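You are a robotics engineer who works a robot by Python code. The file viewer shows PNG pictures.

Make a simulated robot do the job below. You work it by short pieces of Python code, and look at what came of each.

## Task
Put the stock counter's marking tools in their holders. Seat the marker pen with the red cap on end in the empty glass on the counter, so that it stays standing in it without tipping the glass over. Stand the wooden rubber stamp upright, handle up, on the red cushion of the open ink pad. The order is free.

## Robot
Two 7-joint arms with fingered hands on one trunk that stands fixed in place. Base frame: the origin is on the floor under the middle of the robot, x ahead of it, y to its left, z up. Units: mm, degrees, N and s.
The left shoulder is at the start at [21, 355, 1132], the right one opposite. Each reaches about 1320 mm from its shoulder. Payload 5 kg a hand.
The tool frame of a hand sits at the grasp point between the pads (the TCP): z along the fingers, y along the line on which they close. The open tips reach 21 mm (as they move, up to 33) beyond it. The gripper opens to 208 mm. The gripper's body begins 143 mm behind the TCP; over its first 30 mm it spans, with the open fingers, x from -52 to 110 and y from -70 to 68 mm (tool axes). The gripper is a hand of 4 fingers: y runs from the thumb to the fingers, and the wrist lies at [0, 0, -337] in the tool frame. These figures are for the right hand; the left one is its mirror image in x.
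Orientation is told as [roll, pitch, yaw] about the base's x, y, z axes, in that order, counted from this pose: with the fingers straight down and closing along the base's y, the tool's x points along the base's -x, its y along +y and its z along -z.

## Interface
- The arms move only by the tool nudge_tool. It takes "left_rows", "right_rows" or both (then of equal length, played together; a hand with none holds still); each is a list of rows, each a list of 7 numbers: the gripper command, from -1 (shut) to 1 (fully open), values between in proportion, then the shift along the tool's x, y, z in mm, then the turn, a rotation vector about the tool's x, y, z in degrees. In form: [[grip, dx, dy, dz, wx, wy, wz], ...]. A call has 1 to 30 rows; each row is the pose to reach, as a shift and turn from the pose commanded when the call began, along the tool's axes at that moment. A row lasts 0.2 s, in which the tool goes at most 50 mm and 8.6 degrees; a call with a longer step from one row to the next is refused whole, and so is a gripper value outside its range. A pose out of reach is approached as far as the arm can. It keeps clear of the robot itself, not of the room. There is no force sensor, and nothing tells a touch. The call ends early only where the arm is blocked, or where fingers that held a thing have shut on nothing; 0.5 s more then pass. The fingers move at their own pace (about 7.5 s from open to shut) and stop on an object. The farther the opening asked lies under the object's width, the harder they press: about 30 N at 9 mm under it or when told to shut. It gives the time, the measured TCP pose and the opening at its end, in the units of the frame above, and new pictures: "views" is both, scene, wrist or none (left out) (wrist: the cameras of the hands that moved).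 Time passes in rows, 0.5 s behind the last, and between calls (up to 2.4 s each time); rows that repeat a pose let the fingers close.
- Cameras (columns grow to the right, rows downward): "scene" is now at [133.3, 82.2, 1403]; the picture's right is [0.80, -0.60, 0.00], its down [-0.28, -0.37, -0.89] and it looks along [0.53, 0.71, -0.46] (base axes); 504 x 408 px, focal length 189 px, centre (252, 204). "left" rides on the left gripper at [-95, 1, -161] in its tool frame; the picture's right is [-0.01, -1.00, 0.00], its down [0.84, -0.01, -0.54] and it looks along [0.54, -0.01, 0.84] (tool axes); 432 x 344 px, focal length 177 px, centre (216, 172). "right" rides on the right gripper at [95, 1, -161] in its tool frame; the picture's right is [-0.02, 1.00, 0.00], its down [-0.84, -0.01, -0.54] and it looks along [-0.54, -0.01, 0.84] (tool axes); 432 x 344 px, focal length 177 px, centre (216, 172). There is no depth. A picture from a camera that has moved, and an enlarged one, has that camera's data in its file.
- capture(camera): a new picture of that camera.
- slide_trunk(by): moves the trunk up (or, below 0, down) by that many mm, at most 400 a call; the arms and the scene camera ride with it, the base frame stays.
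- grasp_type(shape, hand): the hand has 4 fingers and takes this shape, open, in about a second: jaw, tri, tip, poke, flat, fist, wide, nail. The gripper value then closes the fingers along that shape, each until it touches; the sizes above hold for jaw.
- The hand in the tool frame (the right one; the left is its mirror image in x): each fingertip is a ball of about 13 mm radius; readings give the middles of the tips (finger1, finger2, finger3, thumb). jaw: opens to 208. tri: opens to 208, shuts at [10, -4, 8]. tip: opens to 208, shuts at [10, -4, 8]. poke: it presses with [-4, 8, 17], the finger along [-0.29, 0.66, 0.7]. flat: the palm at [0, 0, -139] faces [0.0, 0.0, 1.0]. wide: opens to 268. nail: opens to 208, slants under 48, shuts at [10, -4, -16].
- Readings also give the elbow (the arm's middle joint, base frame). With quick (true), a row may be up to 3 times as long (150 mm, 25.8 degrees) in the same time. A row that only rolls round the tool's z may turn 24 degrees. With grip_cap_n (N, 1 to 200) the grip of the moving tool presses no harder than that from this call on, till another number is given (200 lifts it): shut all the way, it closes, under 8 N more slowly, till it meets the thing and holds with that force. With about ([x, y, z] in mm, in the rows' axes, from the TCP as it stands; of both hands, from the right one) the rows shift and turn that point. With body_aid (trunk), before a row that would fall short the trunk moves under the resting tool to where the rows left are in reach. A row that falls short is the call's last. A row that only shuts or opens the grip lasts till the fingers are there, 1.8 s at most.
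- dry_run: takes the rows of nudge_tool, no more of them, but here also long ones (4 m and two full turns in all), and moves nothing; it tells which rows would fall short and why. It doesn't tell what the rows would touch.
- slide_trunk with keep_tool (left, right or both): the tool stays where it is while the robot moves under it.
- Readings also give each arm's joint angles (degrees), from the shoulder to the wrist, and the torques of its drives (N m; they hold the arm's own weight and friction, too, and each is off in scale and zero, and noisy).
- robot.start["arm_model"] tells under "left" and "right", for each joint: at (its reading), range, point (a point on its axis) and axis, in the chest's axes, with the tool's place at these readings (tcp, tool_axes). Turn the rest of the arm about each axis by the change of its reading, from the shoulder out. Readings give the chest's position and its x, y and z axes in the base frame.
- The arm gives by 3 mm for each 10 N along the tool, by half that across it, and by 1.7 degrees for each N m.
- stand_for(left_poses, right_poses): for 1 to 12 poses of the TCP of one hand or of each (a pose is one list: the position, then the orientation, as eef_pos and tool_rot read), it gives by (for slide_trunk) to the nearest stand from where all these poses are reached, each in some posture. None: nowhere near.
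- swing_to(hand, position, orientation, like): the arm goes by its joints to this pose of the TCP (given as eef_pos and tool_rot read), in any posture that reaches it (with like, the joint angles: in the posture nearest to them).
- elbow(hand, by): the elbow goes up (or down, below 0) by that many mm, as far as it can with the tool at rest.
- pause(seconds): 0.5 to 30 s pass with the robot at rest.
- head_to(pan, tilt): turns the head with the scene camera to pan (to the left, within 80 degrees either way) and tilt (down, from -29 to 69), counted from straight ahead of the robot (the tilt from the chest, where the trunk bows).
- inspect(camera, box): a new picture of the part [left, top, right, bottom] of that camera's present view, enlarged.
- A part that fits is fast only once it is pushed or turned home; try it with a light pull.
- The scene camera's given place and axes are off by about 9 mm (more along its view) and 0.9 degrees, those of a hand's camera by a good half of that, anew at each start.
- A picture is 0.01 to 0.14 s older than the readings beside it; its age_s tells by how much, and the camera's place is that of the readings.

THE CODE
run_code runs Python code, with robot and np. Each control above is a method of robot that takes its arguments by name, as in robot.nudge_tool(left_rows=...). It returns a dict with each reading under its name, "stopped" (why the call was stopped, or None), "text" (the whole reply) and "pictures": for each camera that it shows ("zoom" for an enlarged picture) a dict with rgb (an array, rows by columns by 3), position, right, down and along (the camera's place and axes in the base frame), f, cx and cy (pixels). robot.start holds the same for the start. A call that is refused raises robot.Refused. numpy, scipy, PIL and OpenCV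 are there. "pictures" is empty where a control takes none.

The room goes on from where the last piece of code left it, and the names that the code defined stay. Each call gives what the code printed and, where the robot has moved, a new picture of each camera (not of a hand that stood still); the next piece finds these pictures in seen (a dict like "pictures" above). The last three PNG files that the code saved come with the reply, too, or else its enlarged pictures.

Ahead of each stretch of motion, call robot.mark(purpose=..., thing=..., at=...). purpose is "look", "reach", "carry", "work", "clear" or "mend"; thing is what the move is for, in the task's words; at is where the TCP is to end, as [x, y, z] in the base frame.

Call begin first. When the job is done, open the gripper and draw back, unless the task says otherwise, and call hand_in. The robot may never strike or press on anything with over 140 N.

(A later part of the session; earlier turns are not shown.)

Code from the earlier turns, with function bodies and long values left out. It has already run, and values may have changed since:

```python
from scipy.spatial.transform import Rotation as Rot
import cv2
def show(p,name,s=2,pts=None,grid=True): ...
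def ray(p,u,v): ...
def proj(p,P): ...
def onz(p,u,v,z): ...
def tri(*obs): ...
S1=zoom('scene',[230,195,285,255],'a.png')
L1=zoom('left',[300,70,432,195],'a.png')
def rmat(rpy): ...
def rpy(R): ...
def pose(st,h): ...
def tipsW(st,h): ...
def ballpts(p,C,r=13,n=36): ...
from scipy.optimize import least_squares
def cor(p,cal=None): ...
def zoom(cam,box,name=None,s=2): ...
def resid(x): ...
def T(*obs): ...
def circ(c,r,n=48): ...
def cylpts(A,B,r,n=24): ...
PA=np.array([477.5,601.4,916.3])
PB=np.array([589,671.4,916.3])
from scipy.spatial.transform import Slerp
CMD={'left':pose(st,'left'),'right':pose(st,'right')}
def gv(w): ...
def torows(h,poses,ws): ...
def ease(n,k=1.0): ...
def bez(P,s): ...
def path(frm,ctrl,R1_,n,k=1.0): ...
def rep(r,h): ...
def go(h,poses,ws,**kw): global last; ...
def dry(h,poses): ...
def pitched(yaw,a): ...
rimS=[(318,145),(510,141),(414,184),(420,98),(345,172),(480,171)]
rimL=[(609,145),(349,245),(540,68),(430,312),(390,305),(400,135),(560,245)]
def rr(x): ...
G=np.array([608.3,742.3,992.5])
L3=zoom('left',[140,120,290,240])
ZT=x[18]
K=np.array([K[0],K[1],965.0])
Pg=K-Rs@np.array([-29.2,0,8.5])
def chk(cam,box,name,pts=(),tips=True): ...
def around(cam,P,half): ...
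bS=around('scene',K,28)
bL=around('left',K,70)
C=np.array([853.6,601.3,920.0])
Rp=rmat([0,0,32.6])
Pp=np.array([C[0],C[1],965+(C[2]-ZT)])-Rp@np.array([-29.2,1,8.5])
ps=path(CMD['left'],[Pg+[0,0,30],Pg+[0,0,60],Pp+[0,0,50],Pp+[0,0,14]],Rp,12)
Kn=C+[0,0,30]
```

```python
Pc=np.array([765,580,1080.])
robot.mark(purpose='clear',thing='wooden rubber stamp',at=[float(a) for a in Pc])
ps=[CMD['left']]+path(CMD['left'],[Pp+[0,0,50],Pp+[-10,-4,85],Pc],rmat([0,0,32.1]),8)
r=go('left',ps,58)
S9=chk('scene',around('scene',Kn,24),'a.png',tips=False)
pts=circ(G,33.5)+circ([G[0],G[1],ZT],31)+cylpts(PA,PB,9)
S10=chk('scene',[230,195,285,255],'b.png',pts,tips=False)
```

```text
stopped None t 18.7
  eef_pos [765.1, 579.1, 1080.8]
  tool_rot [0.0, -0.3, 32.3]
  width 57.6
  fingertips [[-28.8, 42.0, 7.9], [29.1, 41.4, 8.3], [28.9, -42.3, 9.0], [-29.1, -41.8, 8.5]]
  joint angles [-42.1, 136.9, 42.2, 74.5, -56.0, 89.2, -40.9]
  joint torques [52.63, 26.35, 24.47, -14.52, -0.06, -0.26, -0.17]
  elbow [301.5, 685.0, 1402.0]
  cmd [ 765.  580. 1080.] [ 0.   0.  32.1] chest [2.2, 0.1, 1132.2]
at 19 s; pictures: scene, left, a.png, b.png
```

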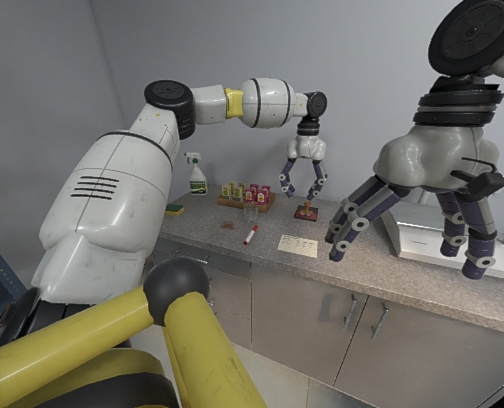

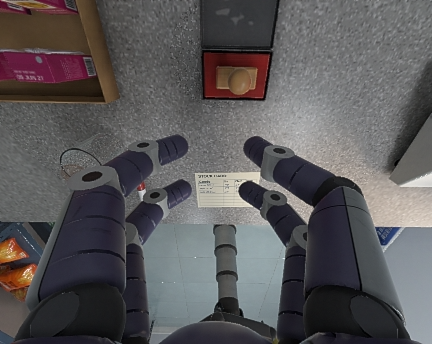

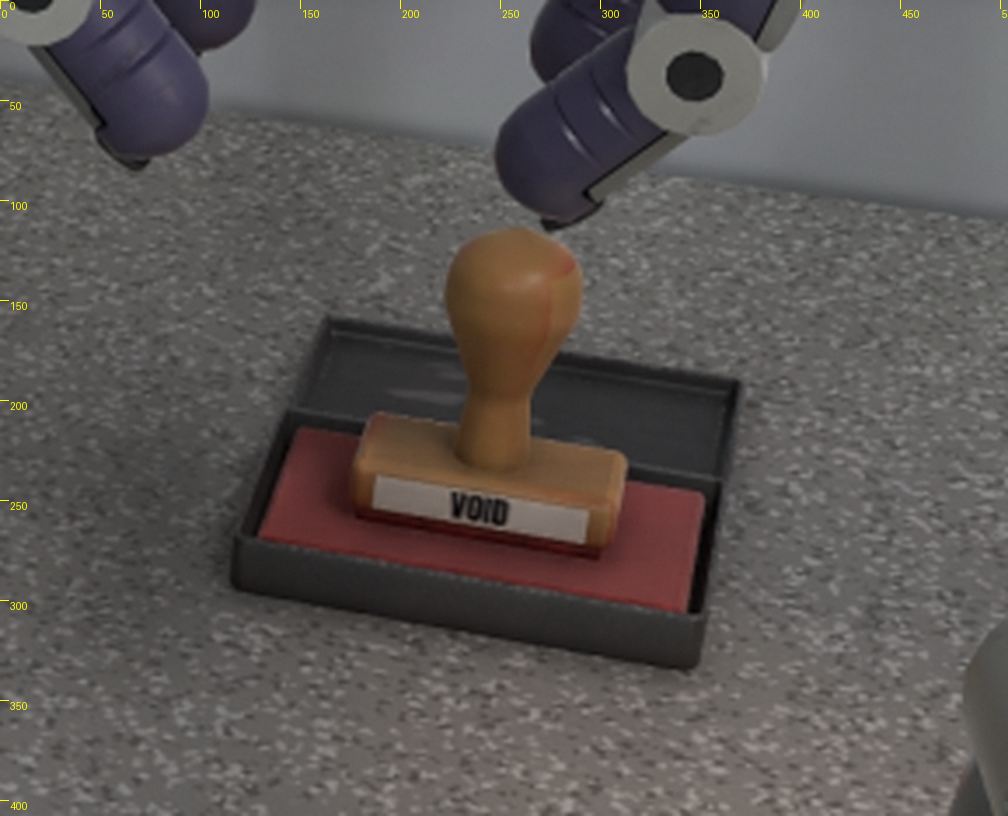

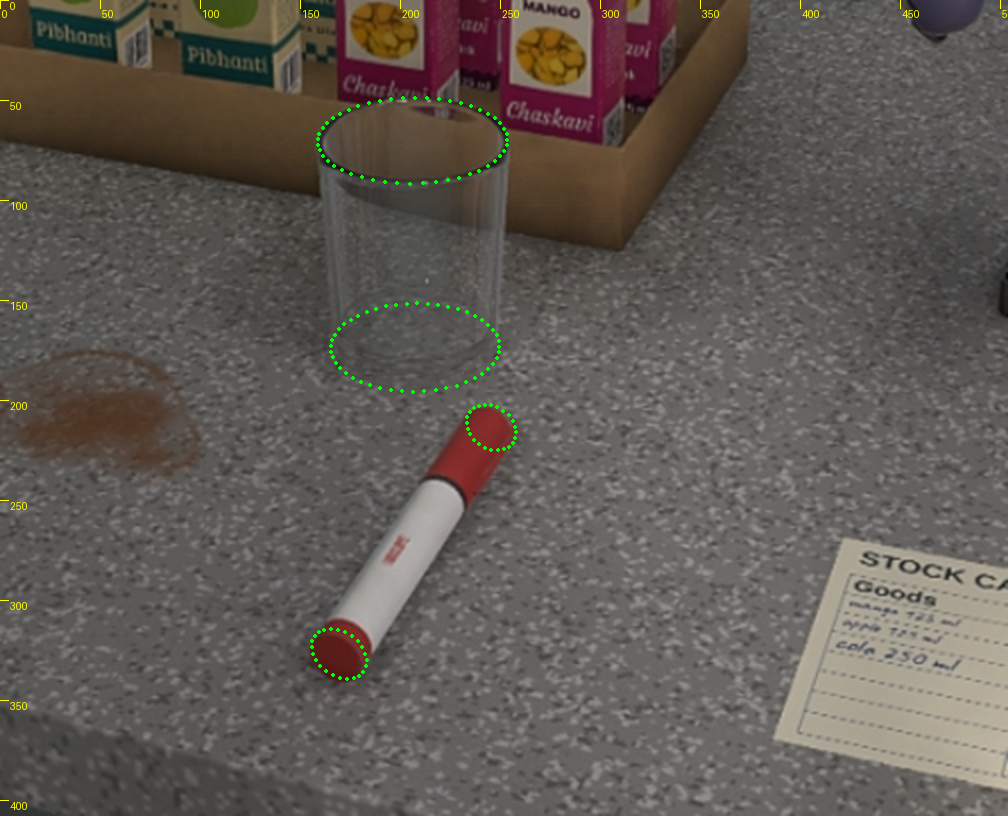

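```python
PB=T((L1,184,161),(S1,244,216))[0];PA=T((L1,101,298),(S1,169,328))[0];print(PA,PB)
PA[2]=PB[2]=ZT+9
u=(PB-PA)/np.linalg.norm(PB-PA);pyaw=np.degrees(np.arctan2(u[1],u[0]));Rn=rmat([0,0,pyaw])
Pn=PB-36*u
robot.mark(purpose='reach',thing='marker pen with the red cap',at=[float(Pn[0]),float(Pn[1]),912.0])
r=robot.grasp_type(shape='nail',hand='left');rep(r,'left')
H=np.array([Pn[0],Pn[1],1012.])
ps=path(CMD['left'],[[640,625,1085],H+[0,0,75],H],Rn,28)
r=go('left',ps,30)
L8=chk('left',[110,70,310,240],'a.png',circ(G,33.5)+cylpts(PA,PB,9))
S11=chk('scene',[215,165,290,250],'b.png')
```

```text
[476.4  600.88 916.29] [587.98 671.03 915.62]
stopped None t 19.6
  eef_pos [765.1, 579.0, 1081.0]
  tool_rot [-0.1, -0.1, 32.3]
  width 194.2
  fingertips [[-28.9, 114.7, 9.7], [29.8, 115.9, 9.5], [28.8, -114.9, 9.3], [-28.6, -114.9, 8.4]]
  joint angles [-42.3, 137.0, 42.2, 74.2, -55.8, 89.4, -41.0]
  joint torques [51.5, 24.58, 22.59, -13.69, -0.11, -0.46, -0.17]
  elbow [302.2, 683.3, 1399.4]
  cmd [ 765.  580. 1080.] [ 0.   0.  32.1] chest [2.1, 0.1, 1132.2]
stopped None t 25.9
  eef_pos [556.9, 651.5, 1010.5]
  tool_rot [-0.1, -0.1, 32.3]
  width 29.7
  fingertips [[-29.1, 28.1, -16.7], [29.0, 26.8, -16.2], [28.0, -27.8, -14.7], [-29.3, -28.0, -15.9]]
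  joint angles [-20.6, 110.4, 31.9, 106.2, -69.0, 93.6, -31.6]
  joint torques [30.79, 40.73, 29.57, -8.38, -0.25, -0.48, -0.36]
  elbow [120.4, 823.8, 1306.4]
  cmd [ 557.5   651.87 1012.  ] [ 0.    0.   32.16] chest [0.9, 1.6, 1133.0]
at 26 s; pictures: scene, left, a.png, b.png
```

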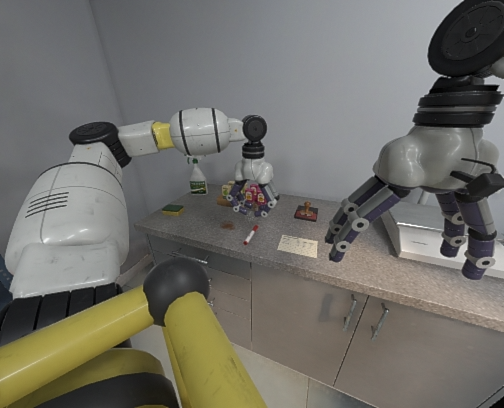

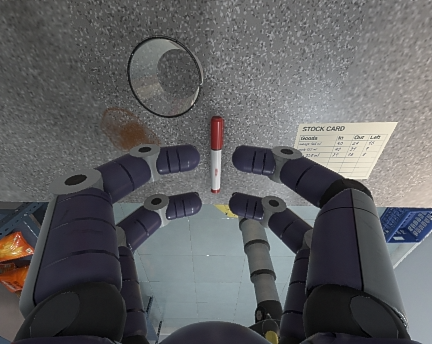

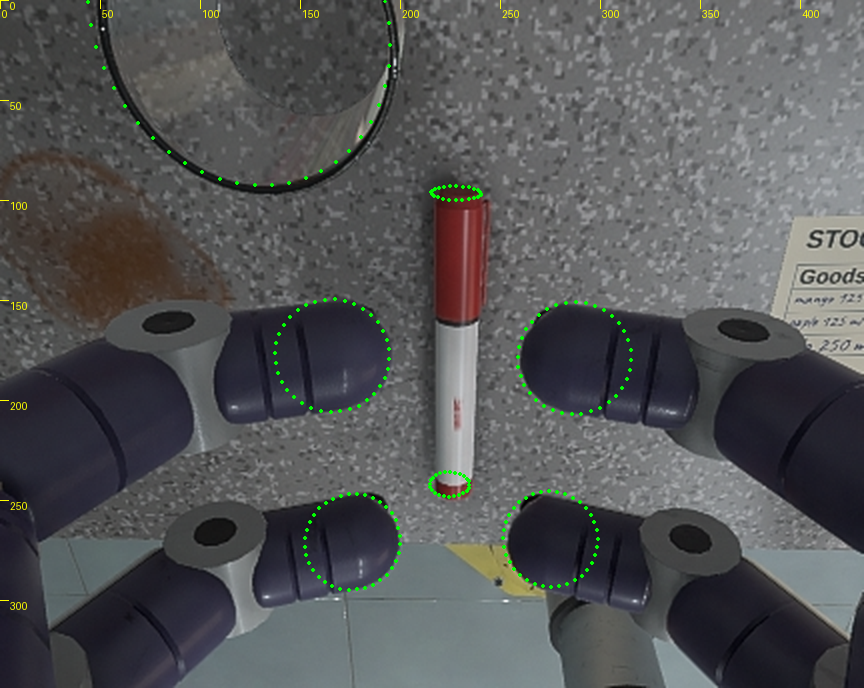

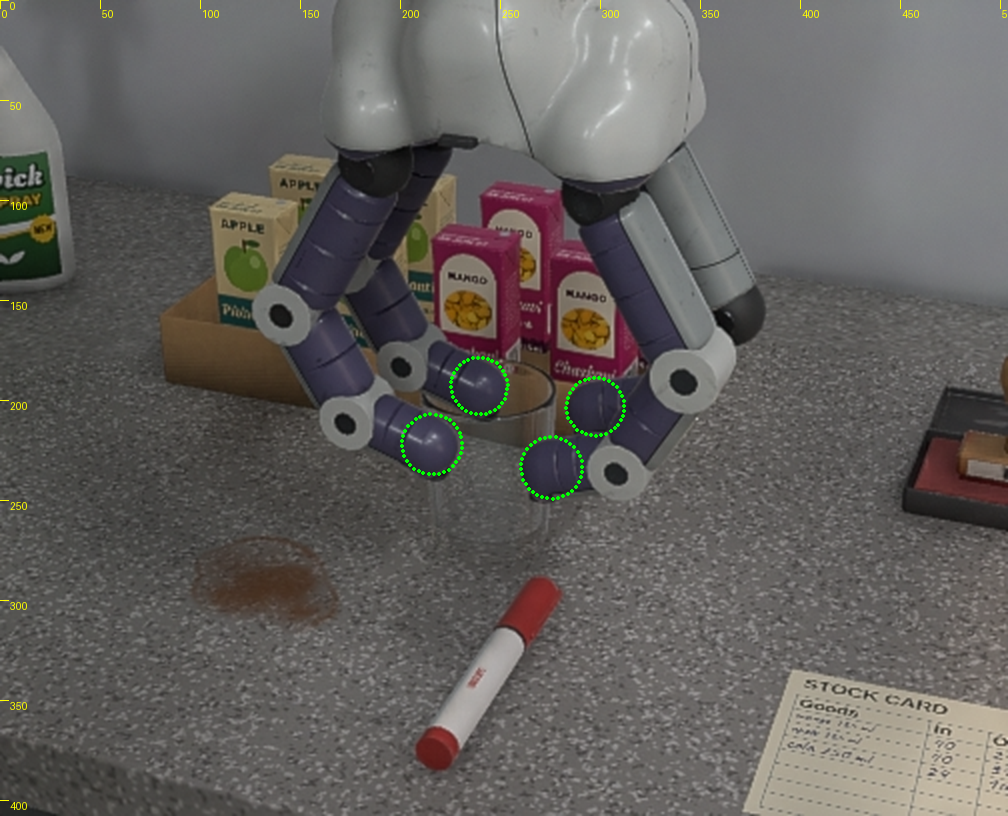

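```python
L9=zoom('left',[165,108,270,198],'a.png');L10=zoom('left',[110,25,230,125],'b.png');S12=zoom('scene',[228,195,276,225],'c.png')
```

```text
at 26 s; pictures: a.png, b.png, c.png
```

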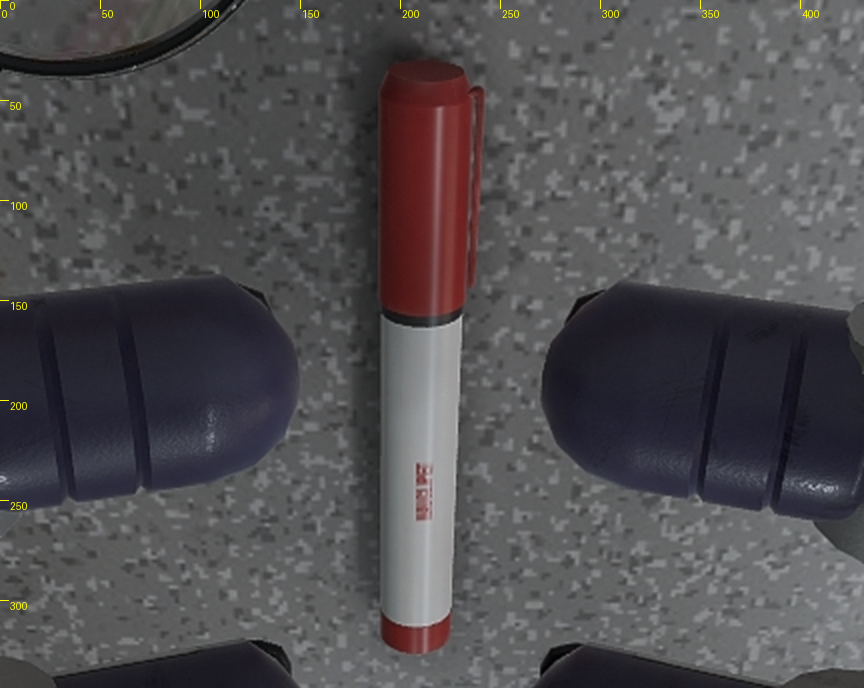

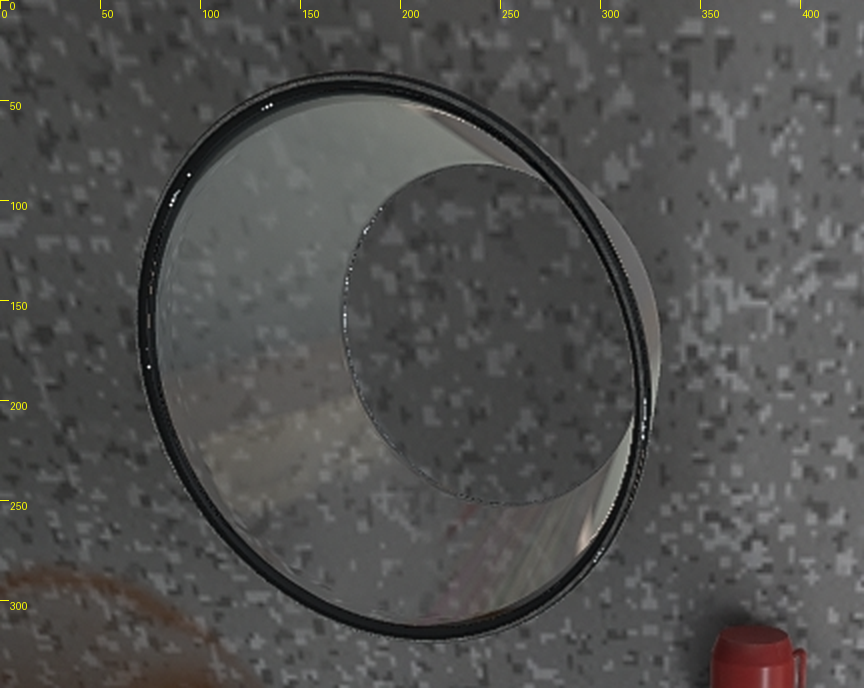

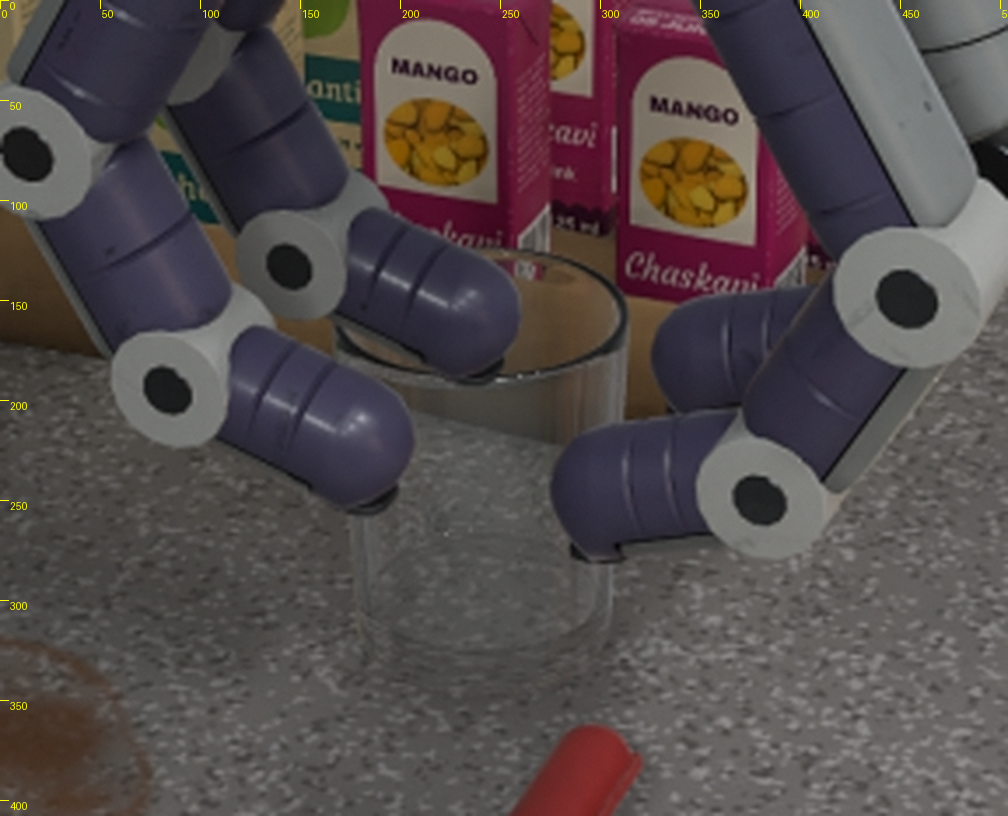

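```python
pt,Rt=pose(last,'left')
def tool(P): return Rt.T@(P-pt)
c9=cor(L9)
for nm,(a,b) in {'cap end':(425,71),'capL':(379,200),'capR':(467,200),'clip':(483,92),'ring':(421,308),'bodyL':(381,500),'bodyR':(455,500),'tail':(415,634)}.items():
    P=onz(c9,a/2,b/2,ZT+8.5);print(nm,P,tool(P))
rim10=[(358,70),(137,315),(430,644),(654,410),(200,133),(555,160),(210,533),(590,575)]
bot10=[(480,163),(342,315),(512,505),(383,206),(398,450),(600,468)]
def rr(x):
    r=[]
    for p,pts,w in ((cor(S1),rimS,.7),(cor(L1),rimL,.7),(cor(L10),rim10,1.5)):
        for a,b in pts: r.append(w*(np.linalg.norm(onz(p,a/2,b/2,x[2])[:2]-x[:2])-x[3]))
    return r
s=least_squares(rr,[608,742,992,33]);print(s.x,s.fun);G=s.x[:3];GR=s.x[3];print('glass in tool',tool(G))
s=least_squares(lambda y:[np.linalg.norm(onz(cor(L10),a/2,b/2,y[0])[:2]-G[:2])-y[1] for a,b in bot10],[915,28]);print('inner bottom',s.x,s.fun)
print('inner rim',[np.linalg.norm(onz(cor(L10),a/2,b/2,G[2])[:2]-G[:2]) for a,b in ((157,315),(430,625),(358,93),(634,410))])
print('f1 disc',tool(onz(cor(L8),169/2,322/2,pt[2]+23)), 'th disc',tool(onz(cor(L8),743/2,330/2,pt[2]+23)))
def onx(p,a,b,xv):
    o,d=ray(p,a,b);o=tool(o);d=Rt.T@d;return o+d*(xv-o[0])/d[0]
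print('discs',onx(cor(S12),168/2,389/2,44),onx(cor(S12),760/2,499/2,44),onx(cor(S12),906/2,298/2,44),onx(cor(S12),768/2,558/2,44))
print('nail',onx(cor(S12),572/2,552/2,29),onx(cor(S12),398/2,492/2,29),'ball',onx(cor(S12),605/2,490/2,29),onx(cor(S12),360/2,442/2,29))
print('disc from wrist',[onx(cor(L8),169/2,322/2,xv) for xv in (-42,-44,-46)])
```

```text
cap end [588.81 670.55 915.65] [-36.99  -0.78  94.91]
capL [562.5  664.11 915.65] [-11.3    7.83  94.85]
capR [572.2  649.46 915.65] [-11.67  -9.73  94.89]
clip [591.62 659.11 915.65] [-33.25 -11.95  94.93]
ring [547.49 644.13 915.65] [12.06 -1.03 94.83]
bodyL [502.59 625.38 915.65] [60.03  7.1  94.73]
bodyR [511.92 611.32 915.65] [59.66 -9.76 94.76]
tail [474.44 597.57 915.65] [98.68 -1.35 94.68]
[607.31 740.08 993.25  33.84] [ 0.1  -0.1  -0.87  0.51 -0.36 -0.87 -0.53  1.15  0.76 -1.12 -0.43  1.06
 -1.8  -0.45 -1.1   0.22  1.09 -0.44  0.48  0.69  0.67]
glass in tool [-89.91  47.96  17.33]
inner bottom [917.53  27.75] [ 0.02  0.31  0.05 -0.04 -0.3  -0.03]
inner rim [np.float64(30.60932615942568), np.float64(31.220344175942518), np.float64(31.353952049501977), np.float64(31.891239597782246)]
f1 disc [-40.02  61.72 -23.04] th disc [-40.78 -62.62 -22.82]
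discs [ 44.    60.36 -27.82] [ 44.   -61.61 -27.11] [ 44.   -88.11 -73.63] [ 44.   -63.42 -14.77]
nail [ 29.   -18.57   1.34] [29.   18.27 -4.92] ball [ 29.   -25.44 -13.96] [ 29.    26.19 -14.73]
disc from wrist [array([-42.  ,  59.93, -27.14]), array([-44.  ,  58.13, -31.28]), array([-46.  ,  56.32, -35.43])]
at 26 s; pictures: none, as the robot has not moved
```

```python
PB=onz(c9,425/2,71/2,ZT+8.5);PA=onz(c9,415/2,634/2,ZT+8.5)
u=(PB-PA)/np.linalg.norm(PB-PA);pyaw=np.degrees(np.arctan2(u[1],u[0]));Rn=rmat([0,0,pyaw])
Pn=PB-36.5*u;Pn[2]=907.5
robot.mark(purpose='reach',thing='marker pen with the red cap',at=[float(a) for a in Pn])
r=go('left',path(CMD['left'],[Pn+[0,0,35],Pn],Rn,12),30)
L11=chk('left',[110,60,310,240],'a.png',circ(G,33.8)+cylpts(PA,PB,8.5))
S13=chk('scene',[215,195,290,255],'b.png')
```

```text
stopped None t 28.6
  eef_pos [557.5, 650.2, 906.0]
  tool_rot [-0.1, -0.1, 32.3]
  width 29.7
  fingertips [[-29.1, 28.1, -16.7], [29.0, 26.8, -16.2], [29.0, -27.5, -16.1], [-29.3, -28.0, -15.9]]
  joint angles [-26.2, 107.1, 28.9, 110.2, -75.2, 86.1, -30.0]
  joint torques [33.08, 39.57, 26.4, -8.46, -0.17, -0.13, -0.27]
  elbow [125.6, 837.7, 1268.8]
  cmd [558.04 650.92 907.5 ] [ 0.    0.   32.54] chest [1.5, -0.0, 1131.5]
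at 29 s; pictures: scene, left, a.png, b.png
```

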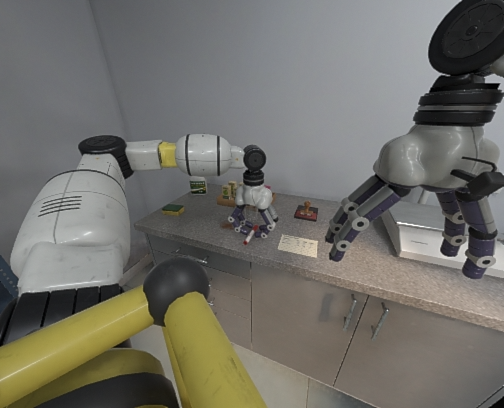

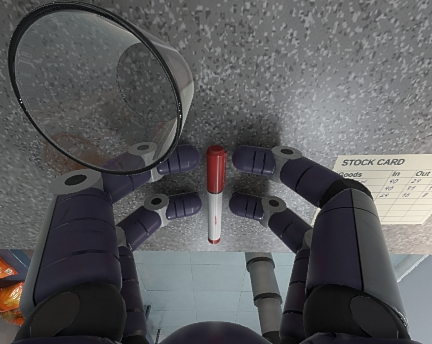

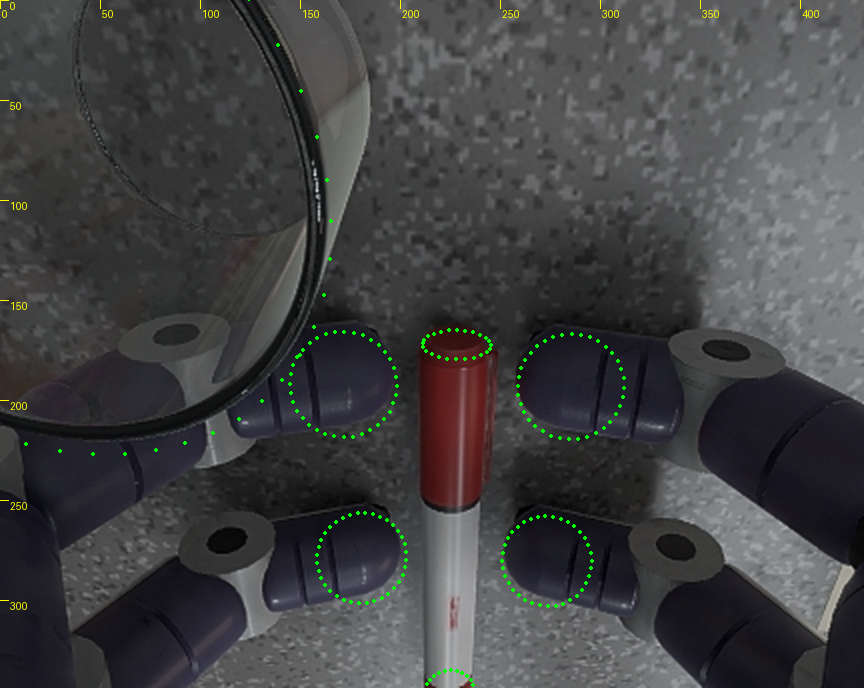

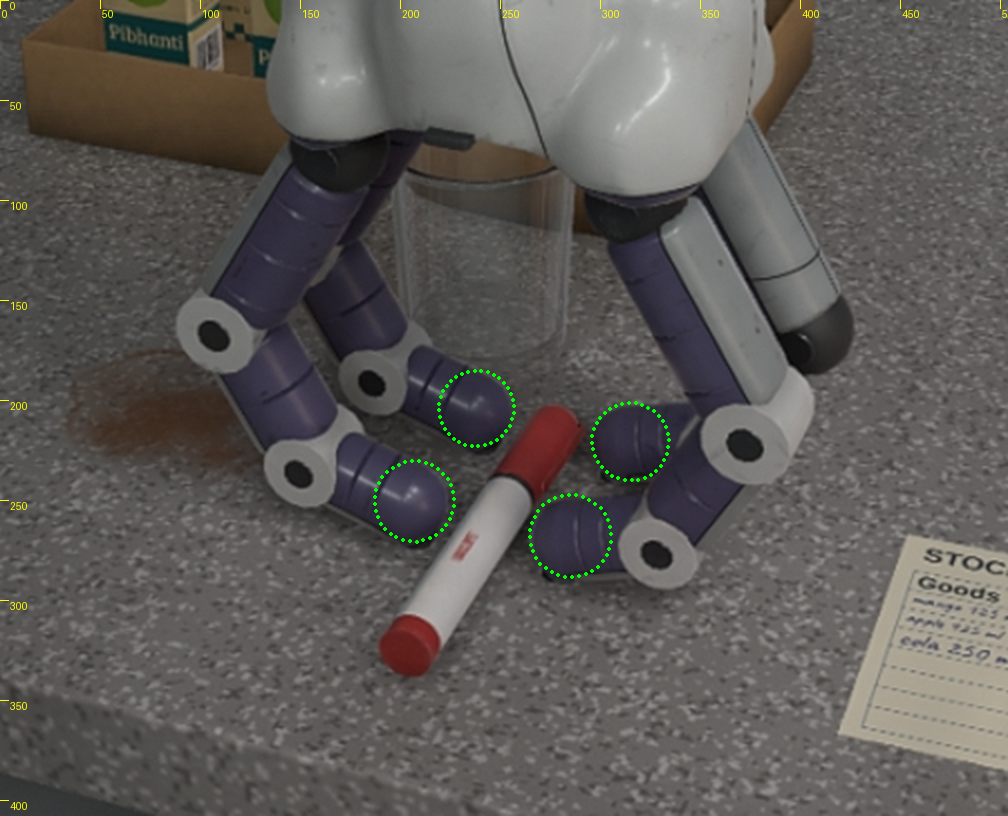

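```python
def rect(p,c,z,half=40,res=0.25):
    g=np.arange(-half,half,res);X,Y=np.meshgrid(c[0]+g,c[1]+g);P=np.stack([X,Y,np.full_like(X,z)],-1)
    a,b=proj(cor(p),P);im=cv2.cvtColor(p['rgb'],cv2.COLOR_RGB2GRAY).astype(np.float32)
    return cv2.remap(im,(a-.5).astype(np.float32),(b-.5).astype(np.float32),cv2.INTER_LINEAR)
L12=zoom('left',[310,135,400,210],'a.png');S14=zoom('scene',[232,216,274,250],'b.png');L13=zoom('left',[160,130,275,250],'c.png')
print(T((L8,398,108),(S13,454,267.5)))
```

```text
(array([648.77, 559.7 , 908.73]), array([0.71, 0.71]))
at 29 s; pictures: a.png, b.png, c.png
```

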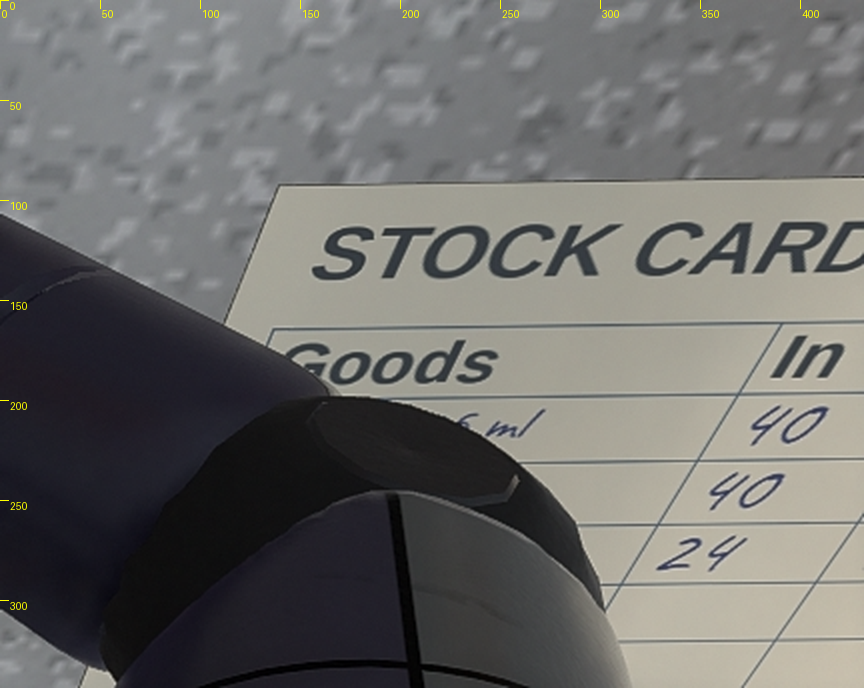

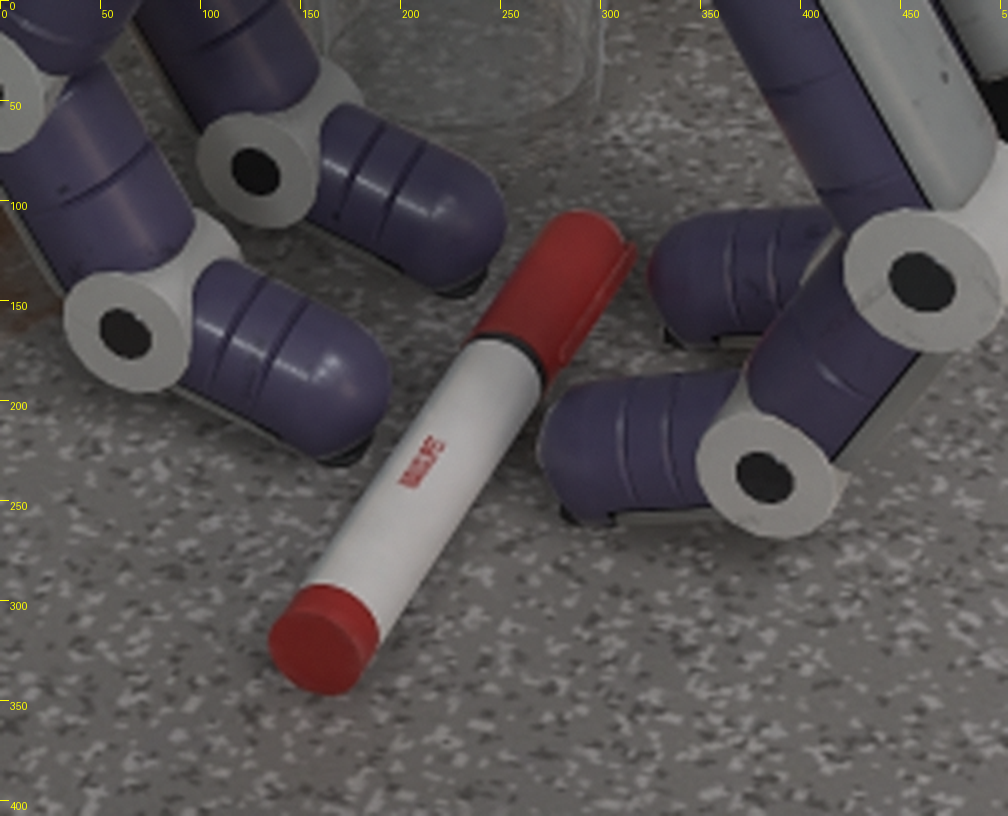

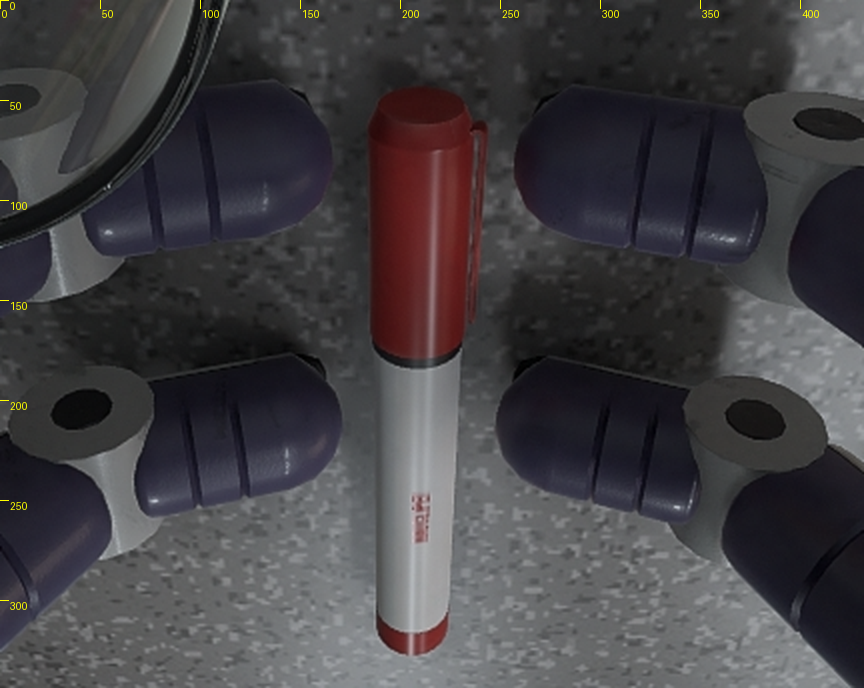

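```python
pt,Rt=pose(last,'left')
print('card',T((L12,139.5,92.5),(L8,398,108)),T((L12,139.5,92.5),(S13,454,267.5)),T((L12,139.5,92.5),(L3,113,150)))
for nm,o in {'logo':((S14,422/2,462/2),(L13,421/2,518/2)),'tail':((S14,320/2,650/2),(L13,413/2,630/2)),'clip':((S14,631/2,247/2),(L13,482/2,128/2))}.items():
    P,e=T(*o);print(nm,P,e,tool(P))
for o in (((S14,450/2,233/2),(L13,257/2,160/2)),((S14,330/2,395/2),(L13,277/2,423/2)),((S14,600/2,450/2),(L13,562/2,427/2))):
    P,e=T(*o);print('ball',P,e,tool(P))
```

```text
card (array([649.47, 553.74, 899.07]), array([0.07, 0.07])) (array([649.52, 561.28, 907.26]), array([0.01, 0.01])) (array([649.46, 561.32, 907.44]), array([0.1, 0.1]))
logo [515.79 624.07 924.65] [0.6 0.6] [ 49.19   0.17 -18.73]
tail [476.51 599.99 916.94] [0.15 0.15] [ 95.27   0.81 -11.1 ]
clip [593.03 662.83 919.34] [0.45 0.45] [-36.81  -8.33 -13.26]
ball [568.05 689.87 918.65] [0.77 0.77] [-30.14  27.88 -12.65]
ball [518.38 658.67 918.99] [0.57 0.57] [ 28.52  28.04 -13.08]
ball [547.84 612.68 919.93] [1.35 1.35] [ 28.19 -26.57 -13.94]
at 29 s; pictures: none, as the robot has not moved
```

```python
r=go('left',[CMD['left']],0,grip_cap_n=5)
bP=[160,130,275,250]
S15=zoom('scene',[232,216,274,250],'a.png');L14=zoom('left',bP,'b.png')
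```

```text
stopped None t 30.0
  eef_pos [557.4, 650.3, 905.8]
  tool_rot [-0.1, -0.1, 32.3]
  width 15.7
  fingertips [[-29.1, 19.5, -16.4], [29.1, 18.7, -15.8], [28.7, -19.3, -16.9], [-28.9, -21.6, -15.7]]
  joint angles [-26.2, 107.1, 28.9, 110.2, -75.2, 86.1, -30.0]
  joint torques [32.02, 38.13, 28.05, -8.17, -0.33, -0.54, -0.2]
  elbow [122.9, 837.6, 1266.5]
  cmd [558.04 650.92 907.5 ] [ 0.    0.   32.54] chest [1.6, -0.1, 1131.5]
at 30 s; pictures: scene, left, a.png, b.png
```

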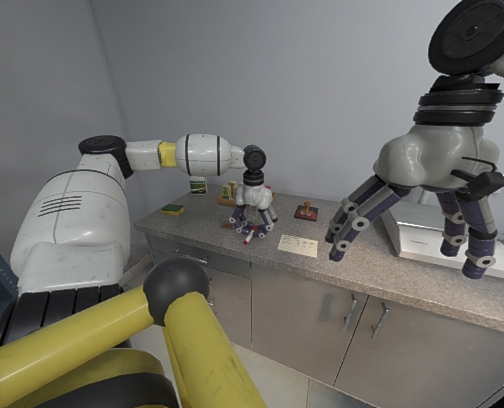

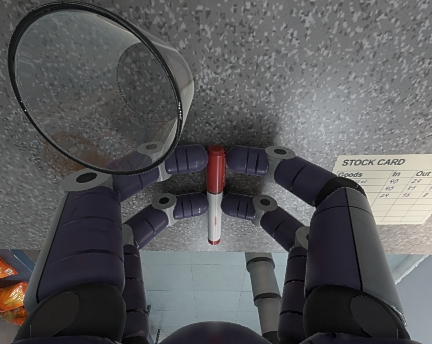

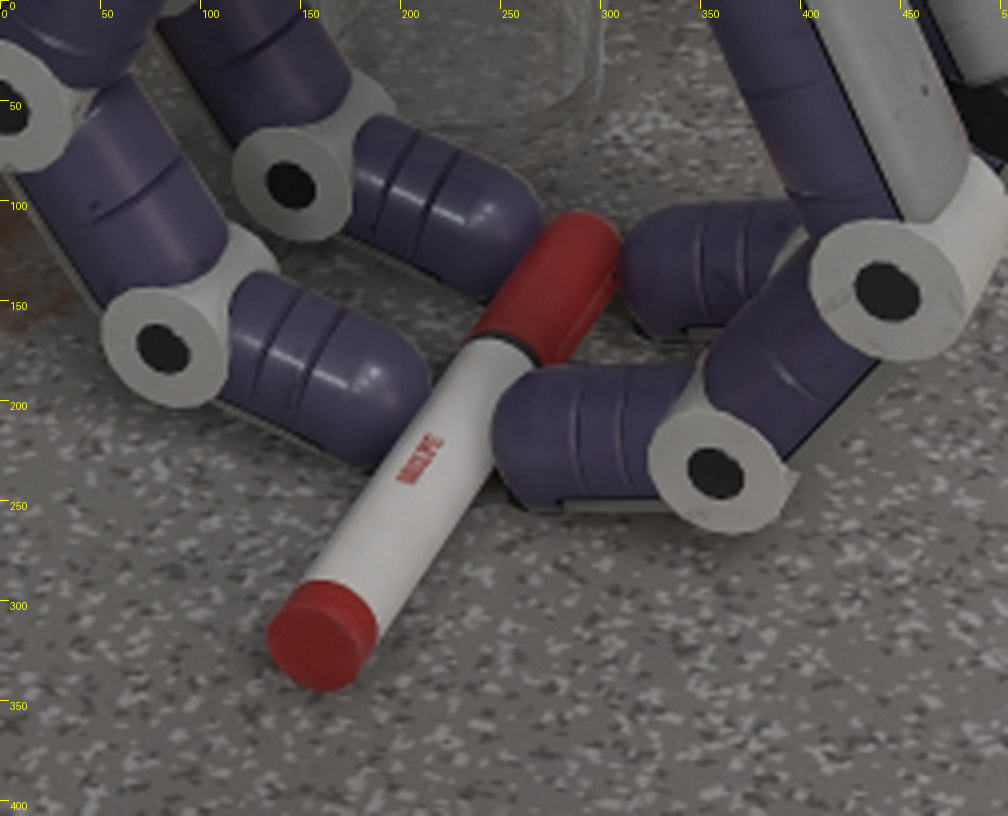

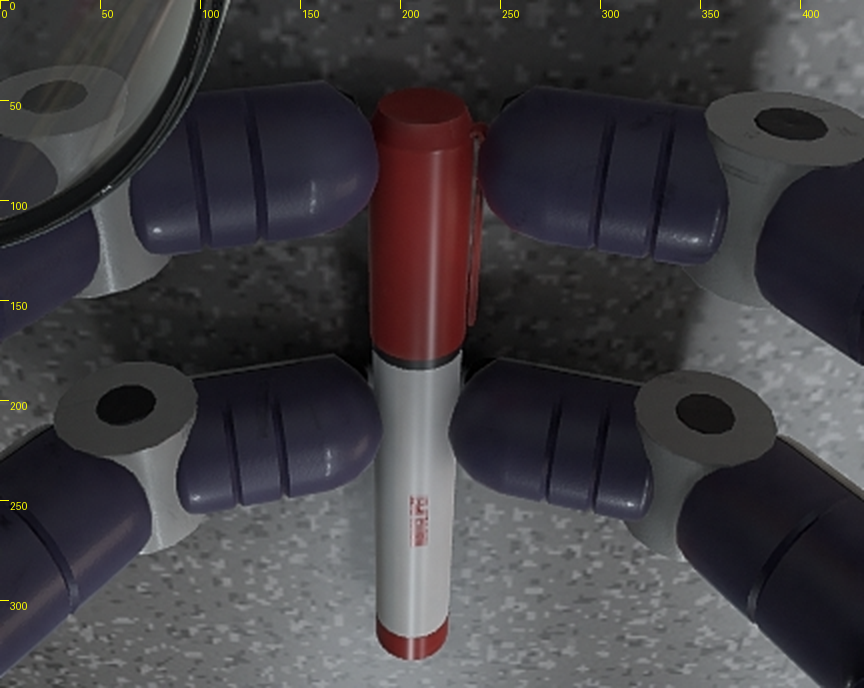

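```python
Lf=dict(seen['left']);Lf['cam']='left'
L15=zoom('left',[0,0,220,180],'a.png')
tail_t=np.array([97,0.5,-11.5]);cap_t=np.array([-38,0.5,-11.0])
def plan(yaw,a):
    Rf=pitched(yaw,a)
    Pf=np.array([G[0],G[1],0])-Rf@tail_t
    Pf[2]=G[2]+13+4-(Rf@np.array([29,0,-16.]))[2]
    p0=CMD['left'][0]
    lift=[(p0+[0,0,h],Rn) for h in (3,9,17,25,33,43,56,72,90,108)]
    top=Pf+[0,0,72]
    n=20;t=np.arange(1,n+1)/n
    sl=Slerp([0,1],Rot.from_matrix([Rn,Rf]))
    sw=[(bez([lift[-1][0],lift[-1][0]+[0,0,115],top+[0,0,25],top],s),sl(min(e,1)).as_matrix()) for s,e in zip(t,ease(n))]
    return lift+sw,Pf,Rf
for yaw in (20,10):
    ps,Pf,Rf=plan(yaw,76)
    print(Pf,Pf+Rf@tail_t)
    dry('left',ps[4:]+[(Pf,Rf),(Pf-120*Rf[:,2]+[0,0,60],Rf)])
for p,R in ps[9::2]: print(p,p+R@tail_t,np.linalg.norm((p+R@tail_t-G)[:2]).round(),(p+R@[29,55,-20])[2].round())
L0=dict(robot.start['pictures']['left']);L0['cam']='left'
print('shelf foot',onz(cor(L0),135,232,0),onz(cor(L0),110,170,0),'sponge',onz(cor(L0),112,90,935))
```

```text
[ 640.02  751.45 1034.51] [607.31 740.08 943.18]
left hand would fall short: row 28 (row 28: joint 4 at its end (1 is at the shoulder); short by 84.0 mm and 0.0 degrees; the last pose is in reach with the trunk moved by -150.0 mm; with body_aid the robot looks for a place from which the rows are in reach)
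left fingertips at the last pose, as now bent (base frame): [[515.0, 727.0, 1156.0], [502.0, 721.0, 1099.0], [515.0, 685.0, 1099.0], [529.0, 687.0, 1156.0]]
[ 641.5   745.6  1034.51] [607.31 740.08 943.18]
left hand would fall short: row 28 (row 28: joint 4 at its end (1 is at the shoulder); short by 13.0 mm and 0.0 degrees; the last pose is in reach with the trunk moved by -50.0 mm; with body_aid the robot looks for a place from which the rows are in reach)
left fingertips at the last pose, as now bent (base frame): [[514.0, 743.0, 1156.0], [501.0, 740.0, 1099.0], [507.0, 702.0, 1099.0], [522.0, 702.0, 1156.0]]
[ 558.04  650.92 1015.5 ] [ 476.    599.17 1027.  ] 193.0 1036.0
[ 560.38  653.57 1046.67] [ 477.52  602.46 1054.6 ] 189.0 1065.0
[ 566.72  660.77 1071.53] [ 482.3   611.66 1069.7 ] 179.0 1086.0
[ 576.07  671.37 1090.6 ] [ 491.14  625.93 1074.4 ] 163.0 1099.0
[ 587.42  684.25 1104.42] [ 504.73  644.25 1071.19] 140.0 1106.0
[ 599.77  698.26 1113.51] [ 523.01  665.22 1062.93] 113.0 1108.0
[ 612.12  712.27 1118.4 ] [ 544.67  687.   1052.42] 82.0 1106.0
[ 623.47  725.15 1119.61] [ 567.24  707.44 1041.73] 52.0 1102.0
[ 632.82  735.75 1117.69] [ 587.46  724.39 1031.93] 25.0 1097.0
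[ 639.16  742.95 1113.14] [ 601.88  735.87 1023.14] 7.0 1090.0
[ 641.5   745.6  1106.51] [ 607.31  740.08 1015.18] 0.0 1083.0
shelf foot [-1289.35   490.6      0.  ] [-719.03 1059.45    0.  ] sponge [ 326.67 1057.29  935.  ]
at 30 s; pictures: scene, a.png
```

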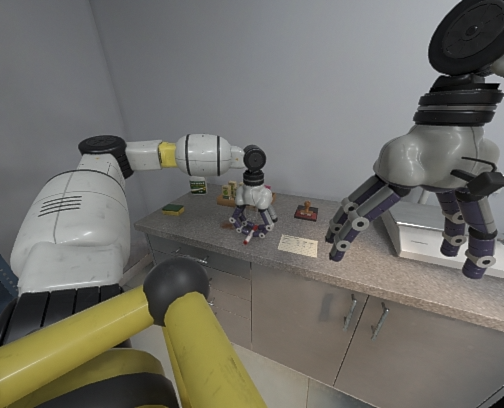

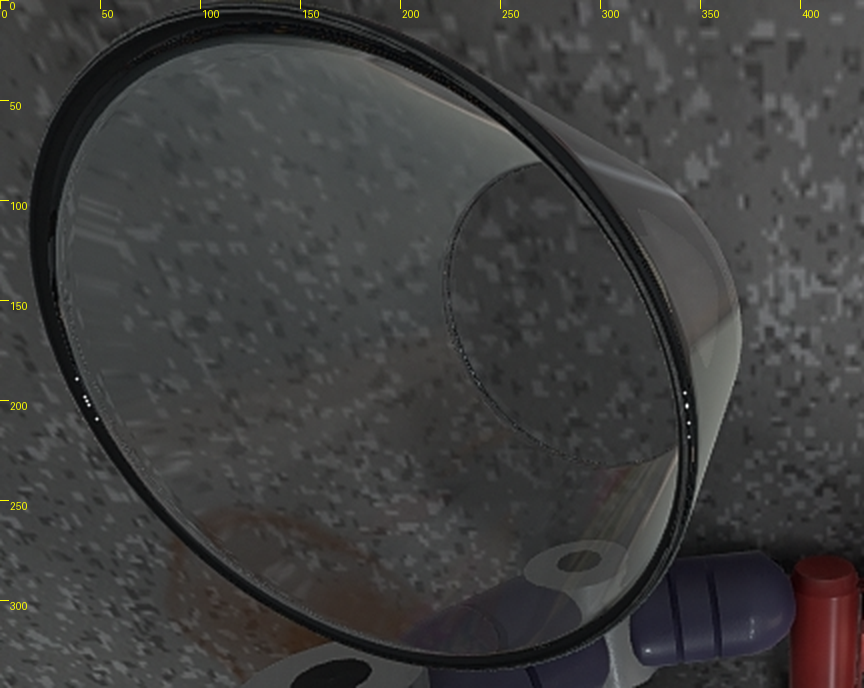

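```python
rim15=[(29,215),(240,3),(697,430),(490,672),(90,62),(560,140),(150,520),(645,595)]
def rr(x):
    r=[]
    for p,pts,w in ((cor(S1),rimS,.7),(cor(L1),rimL,.7),(cor(L10),rim10,1),(cor(L15),rim15,1)):
        for a,b in pts: r.append(w*(np.linalg.norm(onz(p,a/2,b/2,x[2])[:2]-x[:2])-x[3]))
    return r
s=least_squares(rr,[608,742,992,33]);print(s.x);G=s.x[:3];GR=s.x[3]
ps,Pf,Rf=plan(6,76)
robot.mark(purpose='carry',thing='marker pen with the red cap',at=[float(a) for a in Pf])
r=go('left',ps,0)
pt,Rt=pose(last,'left')
pts=circ(G,GR)+cylpts(pt+Rt@tail_t,pt+Rt@cap_t,8.4)
S16=chk('scene',[215,150,295,230],'a.png',pts);L16=chk('left',[140,130,295,320],'b.png',pts)
```

```text
[607.62 740.81 992.98  33.79]
stopped None t 36.5
  eef_pos [642.1, 743.8, 1106.9]
  tool_rot [0.4, -76.2, 5.5]
  width 15.8
  fingertips [[-29.1, 19.5, -16.4], [29.5, 20.1, -16.2], [28.7, -19.3, -16.9], [-29.3, -20.7, -17.5]]
  joint angles [-8.0, 52.1, 46.1, 132.4, -127.7, 66.2, -73.0]
  joint torques [19.06, 44.77, 20.83, 8.32, -1.31, -5.15, -0.33]
  elbow [5.9, 774.1, 838.3]
  cmd [ 642.1   743.93 1106.25] [ -0. -76.   6.] chest [1.6, -0.1, 1131.8]
at 36 s; pictures: scene, left, a.png, b.png
```

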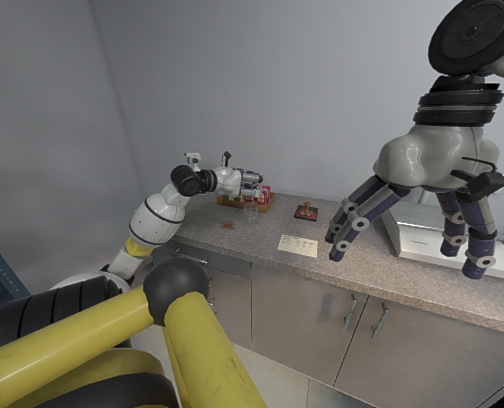

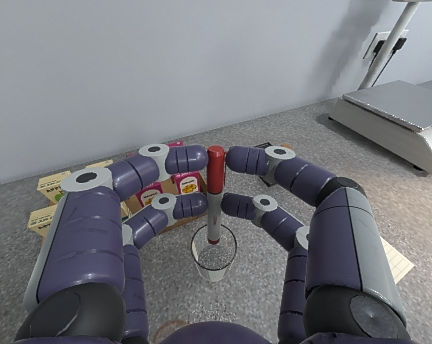

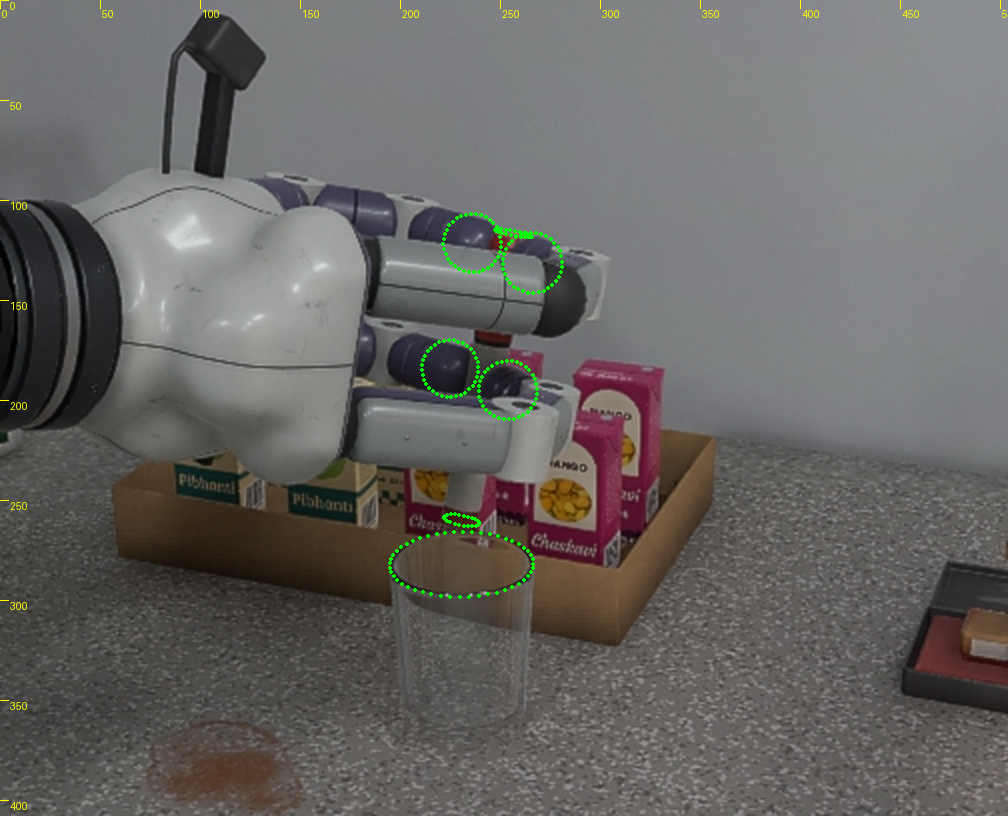

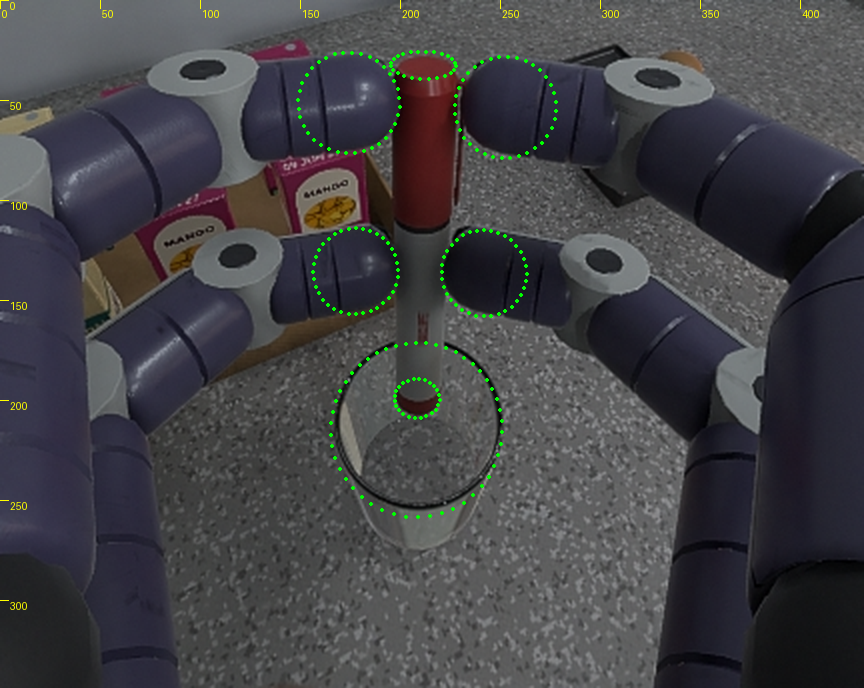

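```python
e1=onz(cor(L8),100/2,541/2,ZT);e2=onz(cor(L8),520/2,546/2,ZT);e3=onz(cor(L0),120,157,ZT);print(e1,e2,e3)
Pf2=Pf+[1,0,-1]
r=go('left',path(CMD['left'],[Pf2],Rf,9),0)
pt,Rt=pose(last,'left')
pts=circ(G,GR)+cylpts(pt+Rt@tail_t,pt+Rt@cap_t,8.4)
print(pt+Rt@tail_t,[w[2]-13 for w in tipsW(last,'left')])
S17=chk('scene',[222,175,282,230],'a.png',pts);L17=chk('left',[140,130,295,320],'b.png',pts)
```

```text
[343.71 723.08 907.15] [457.14 546.16 907.15] [187.01 982.82 907.15]
stopped None t 38.5
  eef_pos [642.4, 743.1, 1033.5]
  tool_rot [0.3, -76.2, 5.6]
  width 15.8
  fingertips [[-29.1, 19.5, -16.4], [29.5, 20.1, -16.2], [28.7, -19.3, -16.9], [-29.3, -20.7, -17.5]]
  joint angles [-12.2, 44.8, 44.0, 132.9, -131.6, 60.5, -77.4]
  joint torques [15.9, 39.91, 20.12, 9.24, -0.85, -4.92, -0.27]
  elbow [-29.1, 731.9, 791.9]
  cmd [ 643.1   743.93 1033.25] [ -0. -76.   6.] chest [1.5, -0.0, 1131.8]
[608.21 740.19 942.04] [np.float64(1052.6962572004852), np.float64(995.7408317317503), np.float64(996.6355015564279), np.float64(1053.1026593703004)]
at 39 s; pictures: scene, left, a.png, b.png
```

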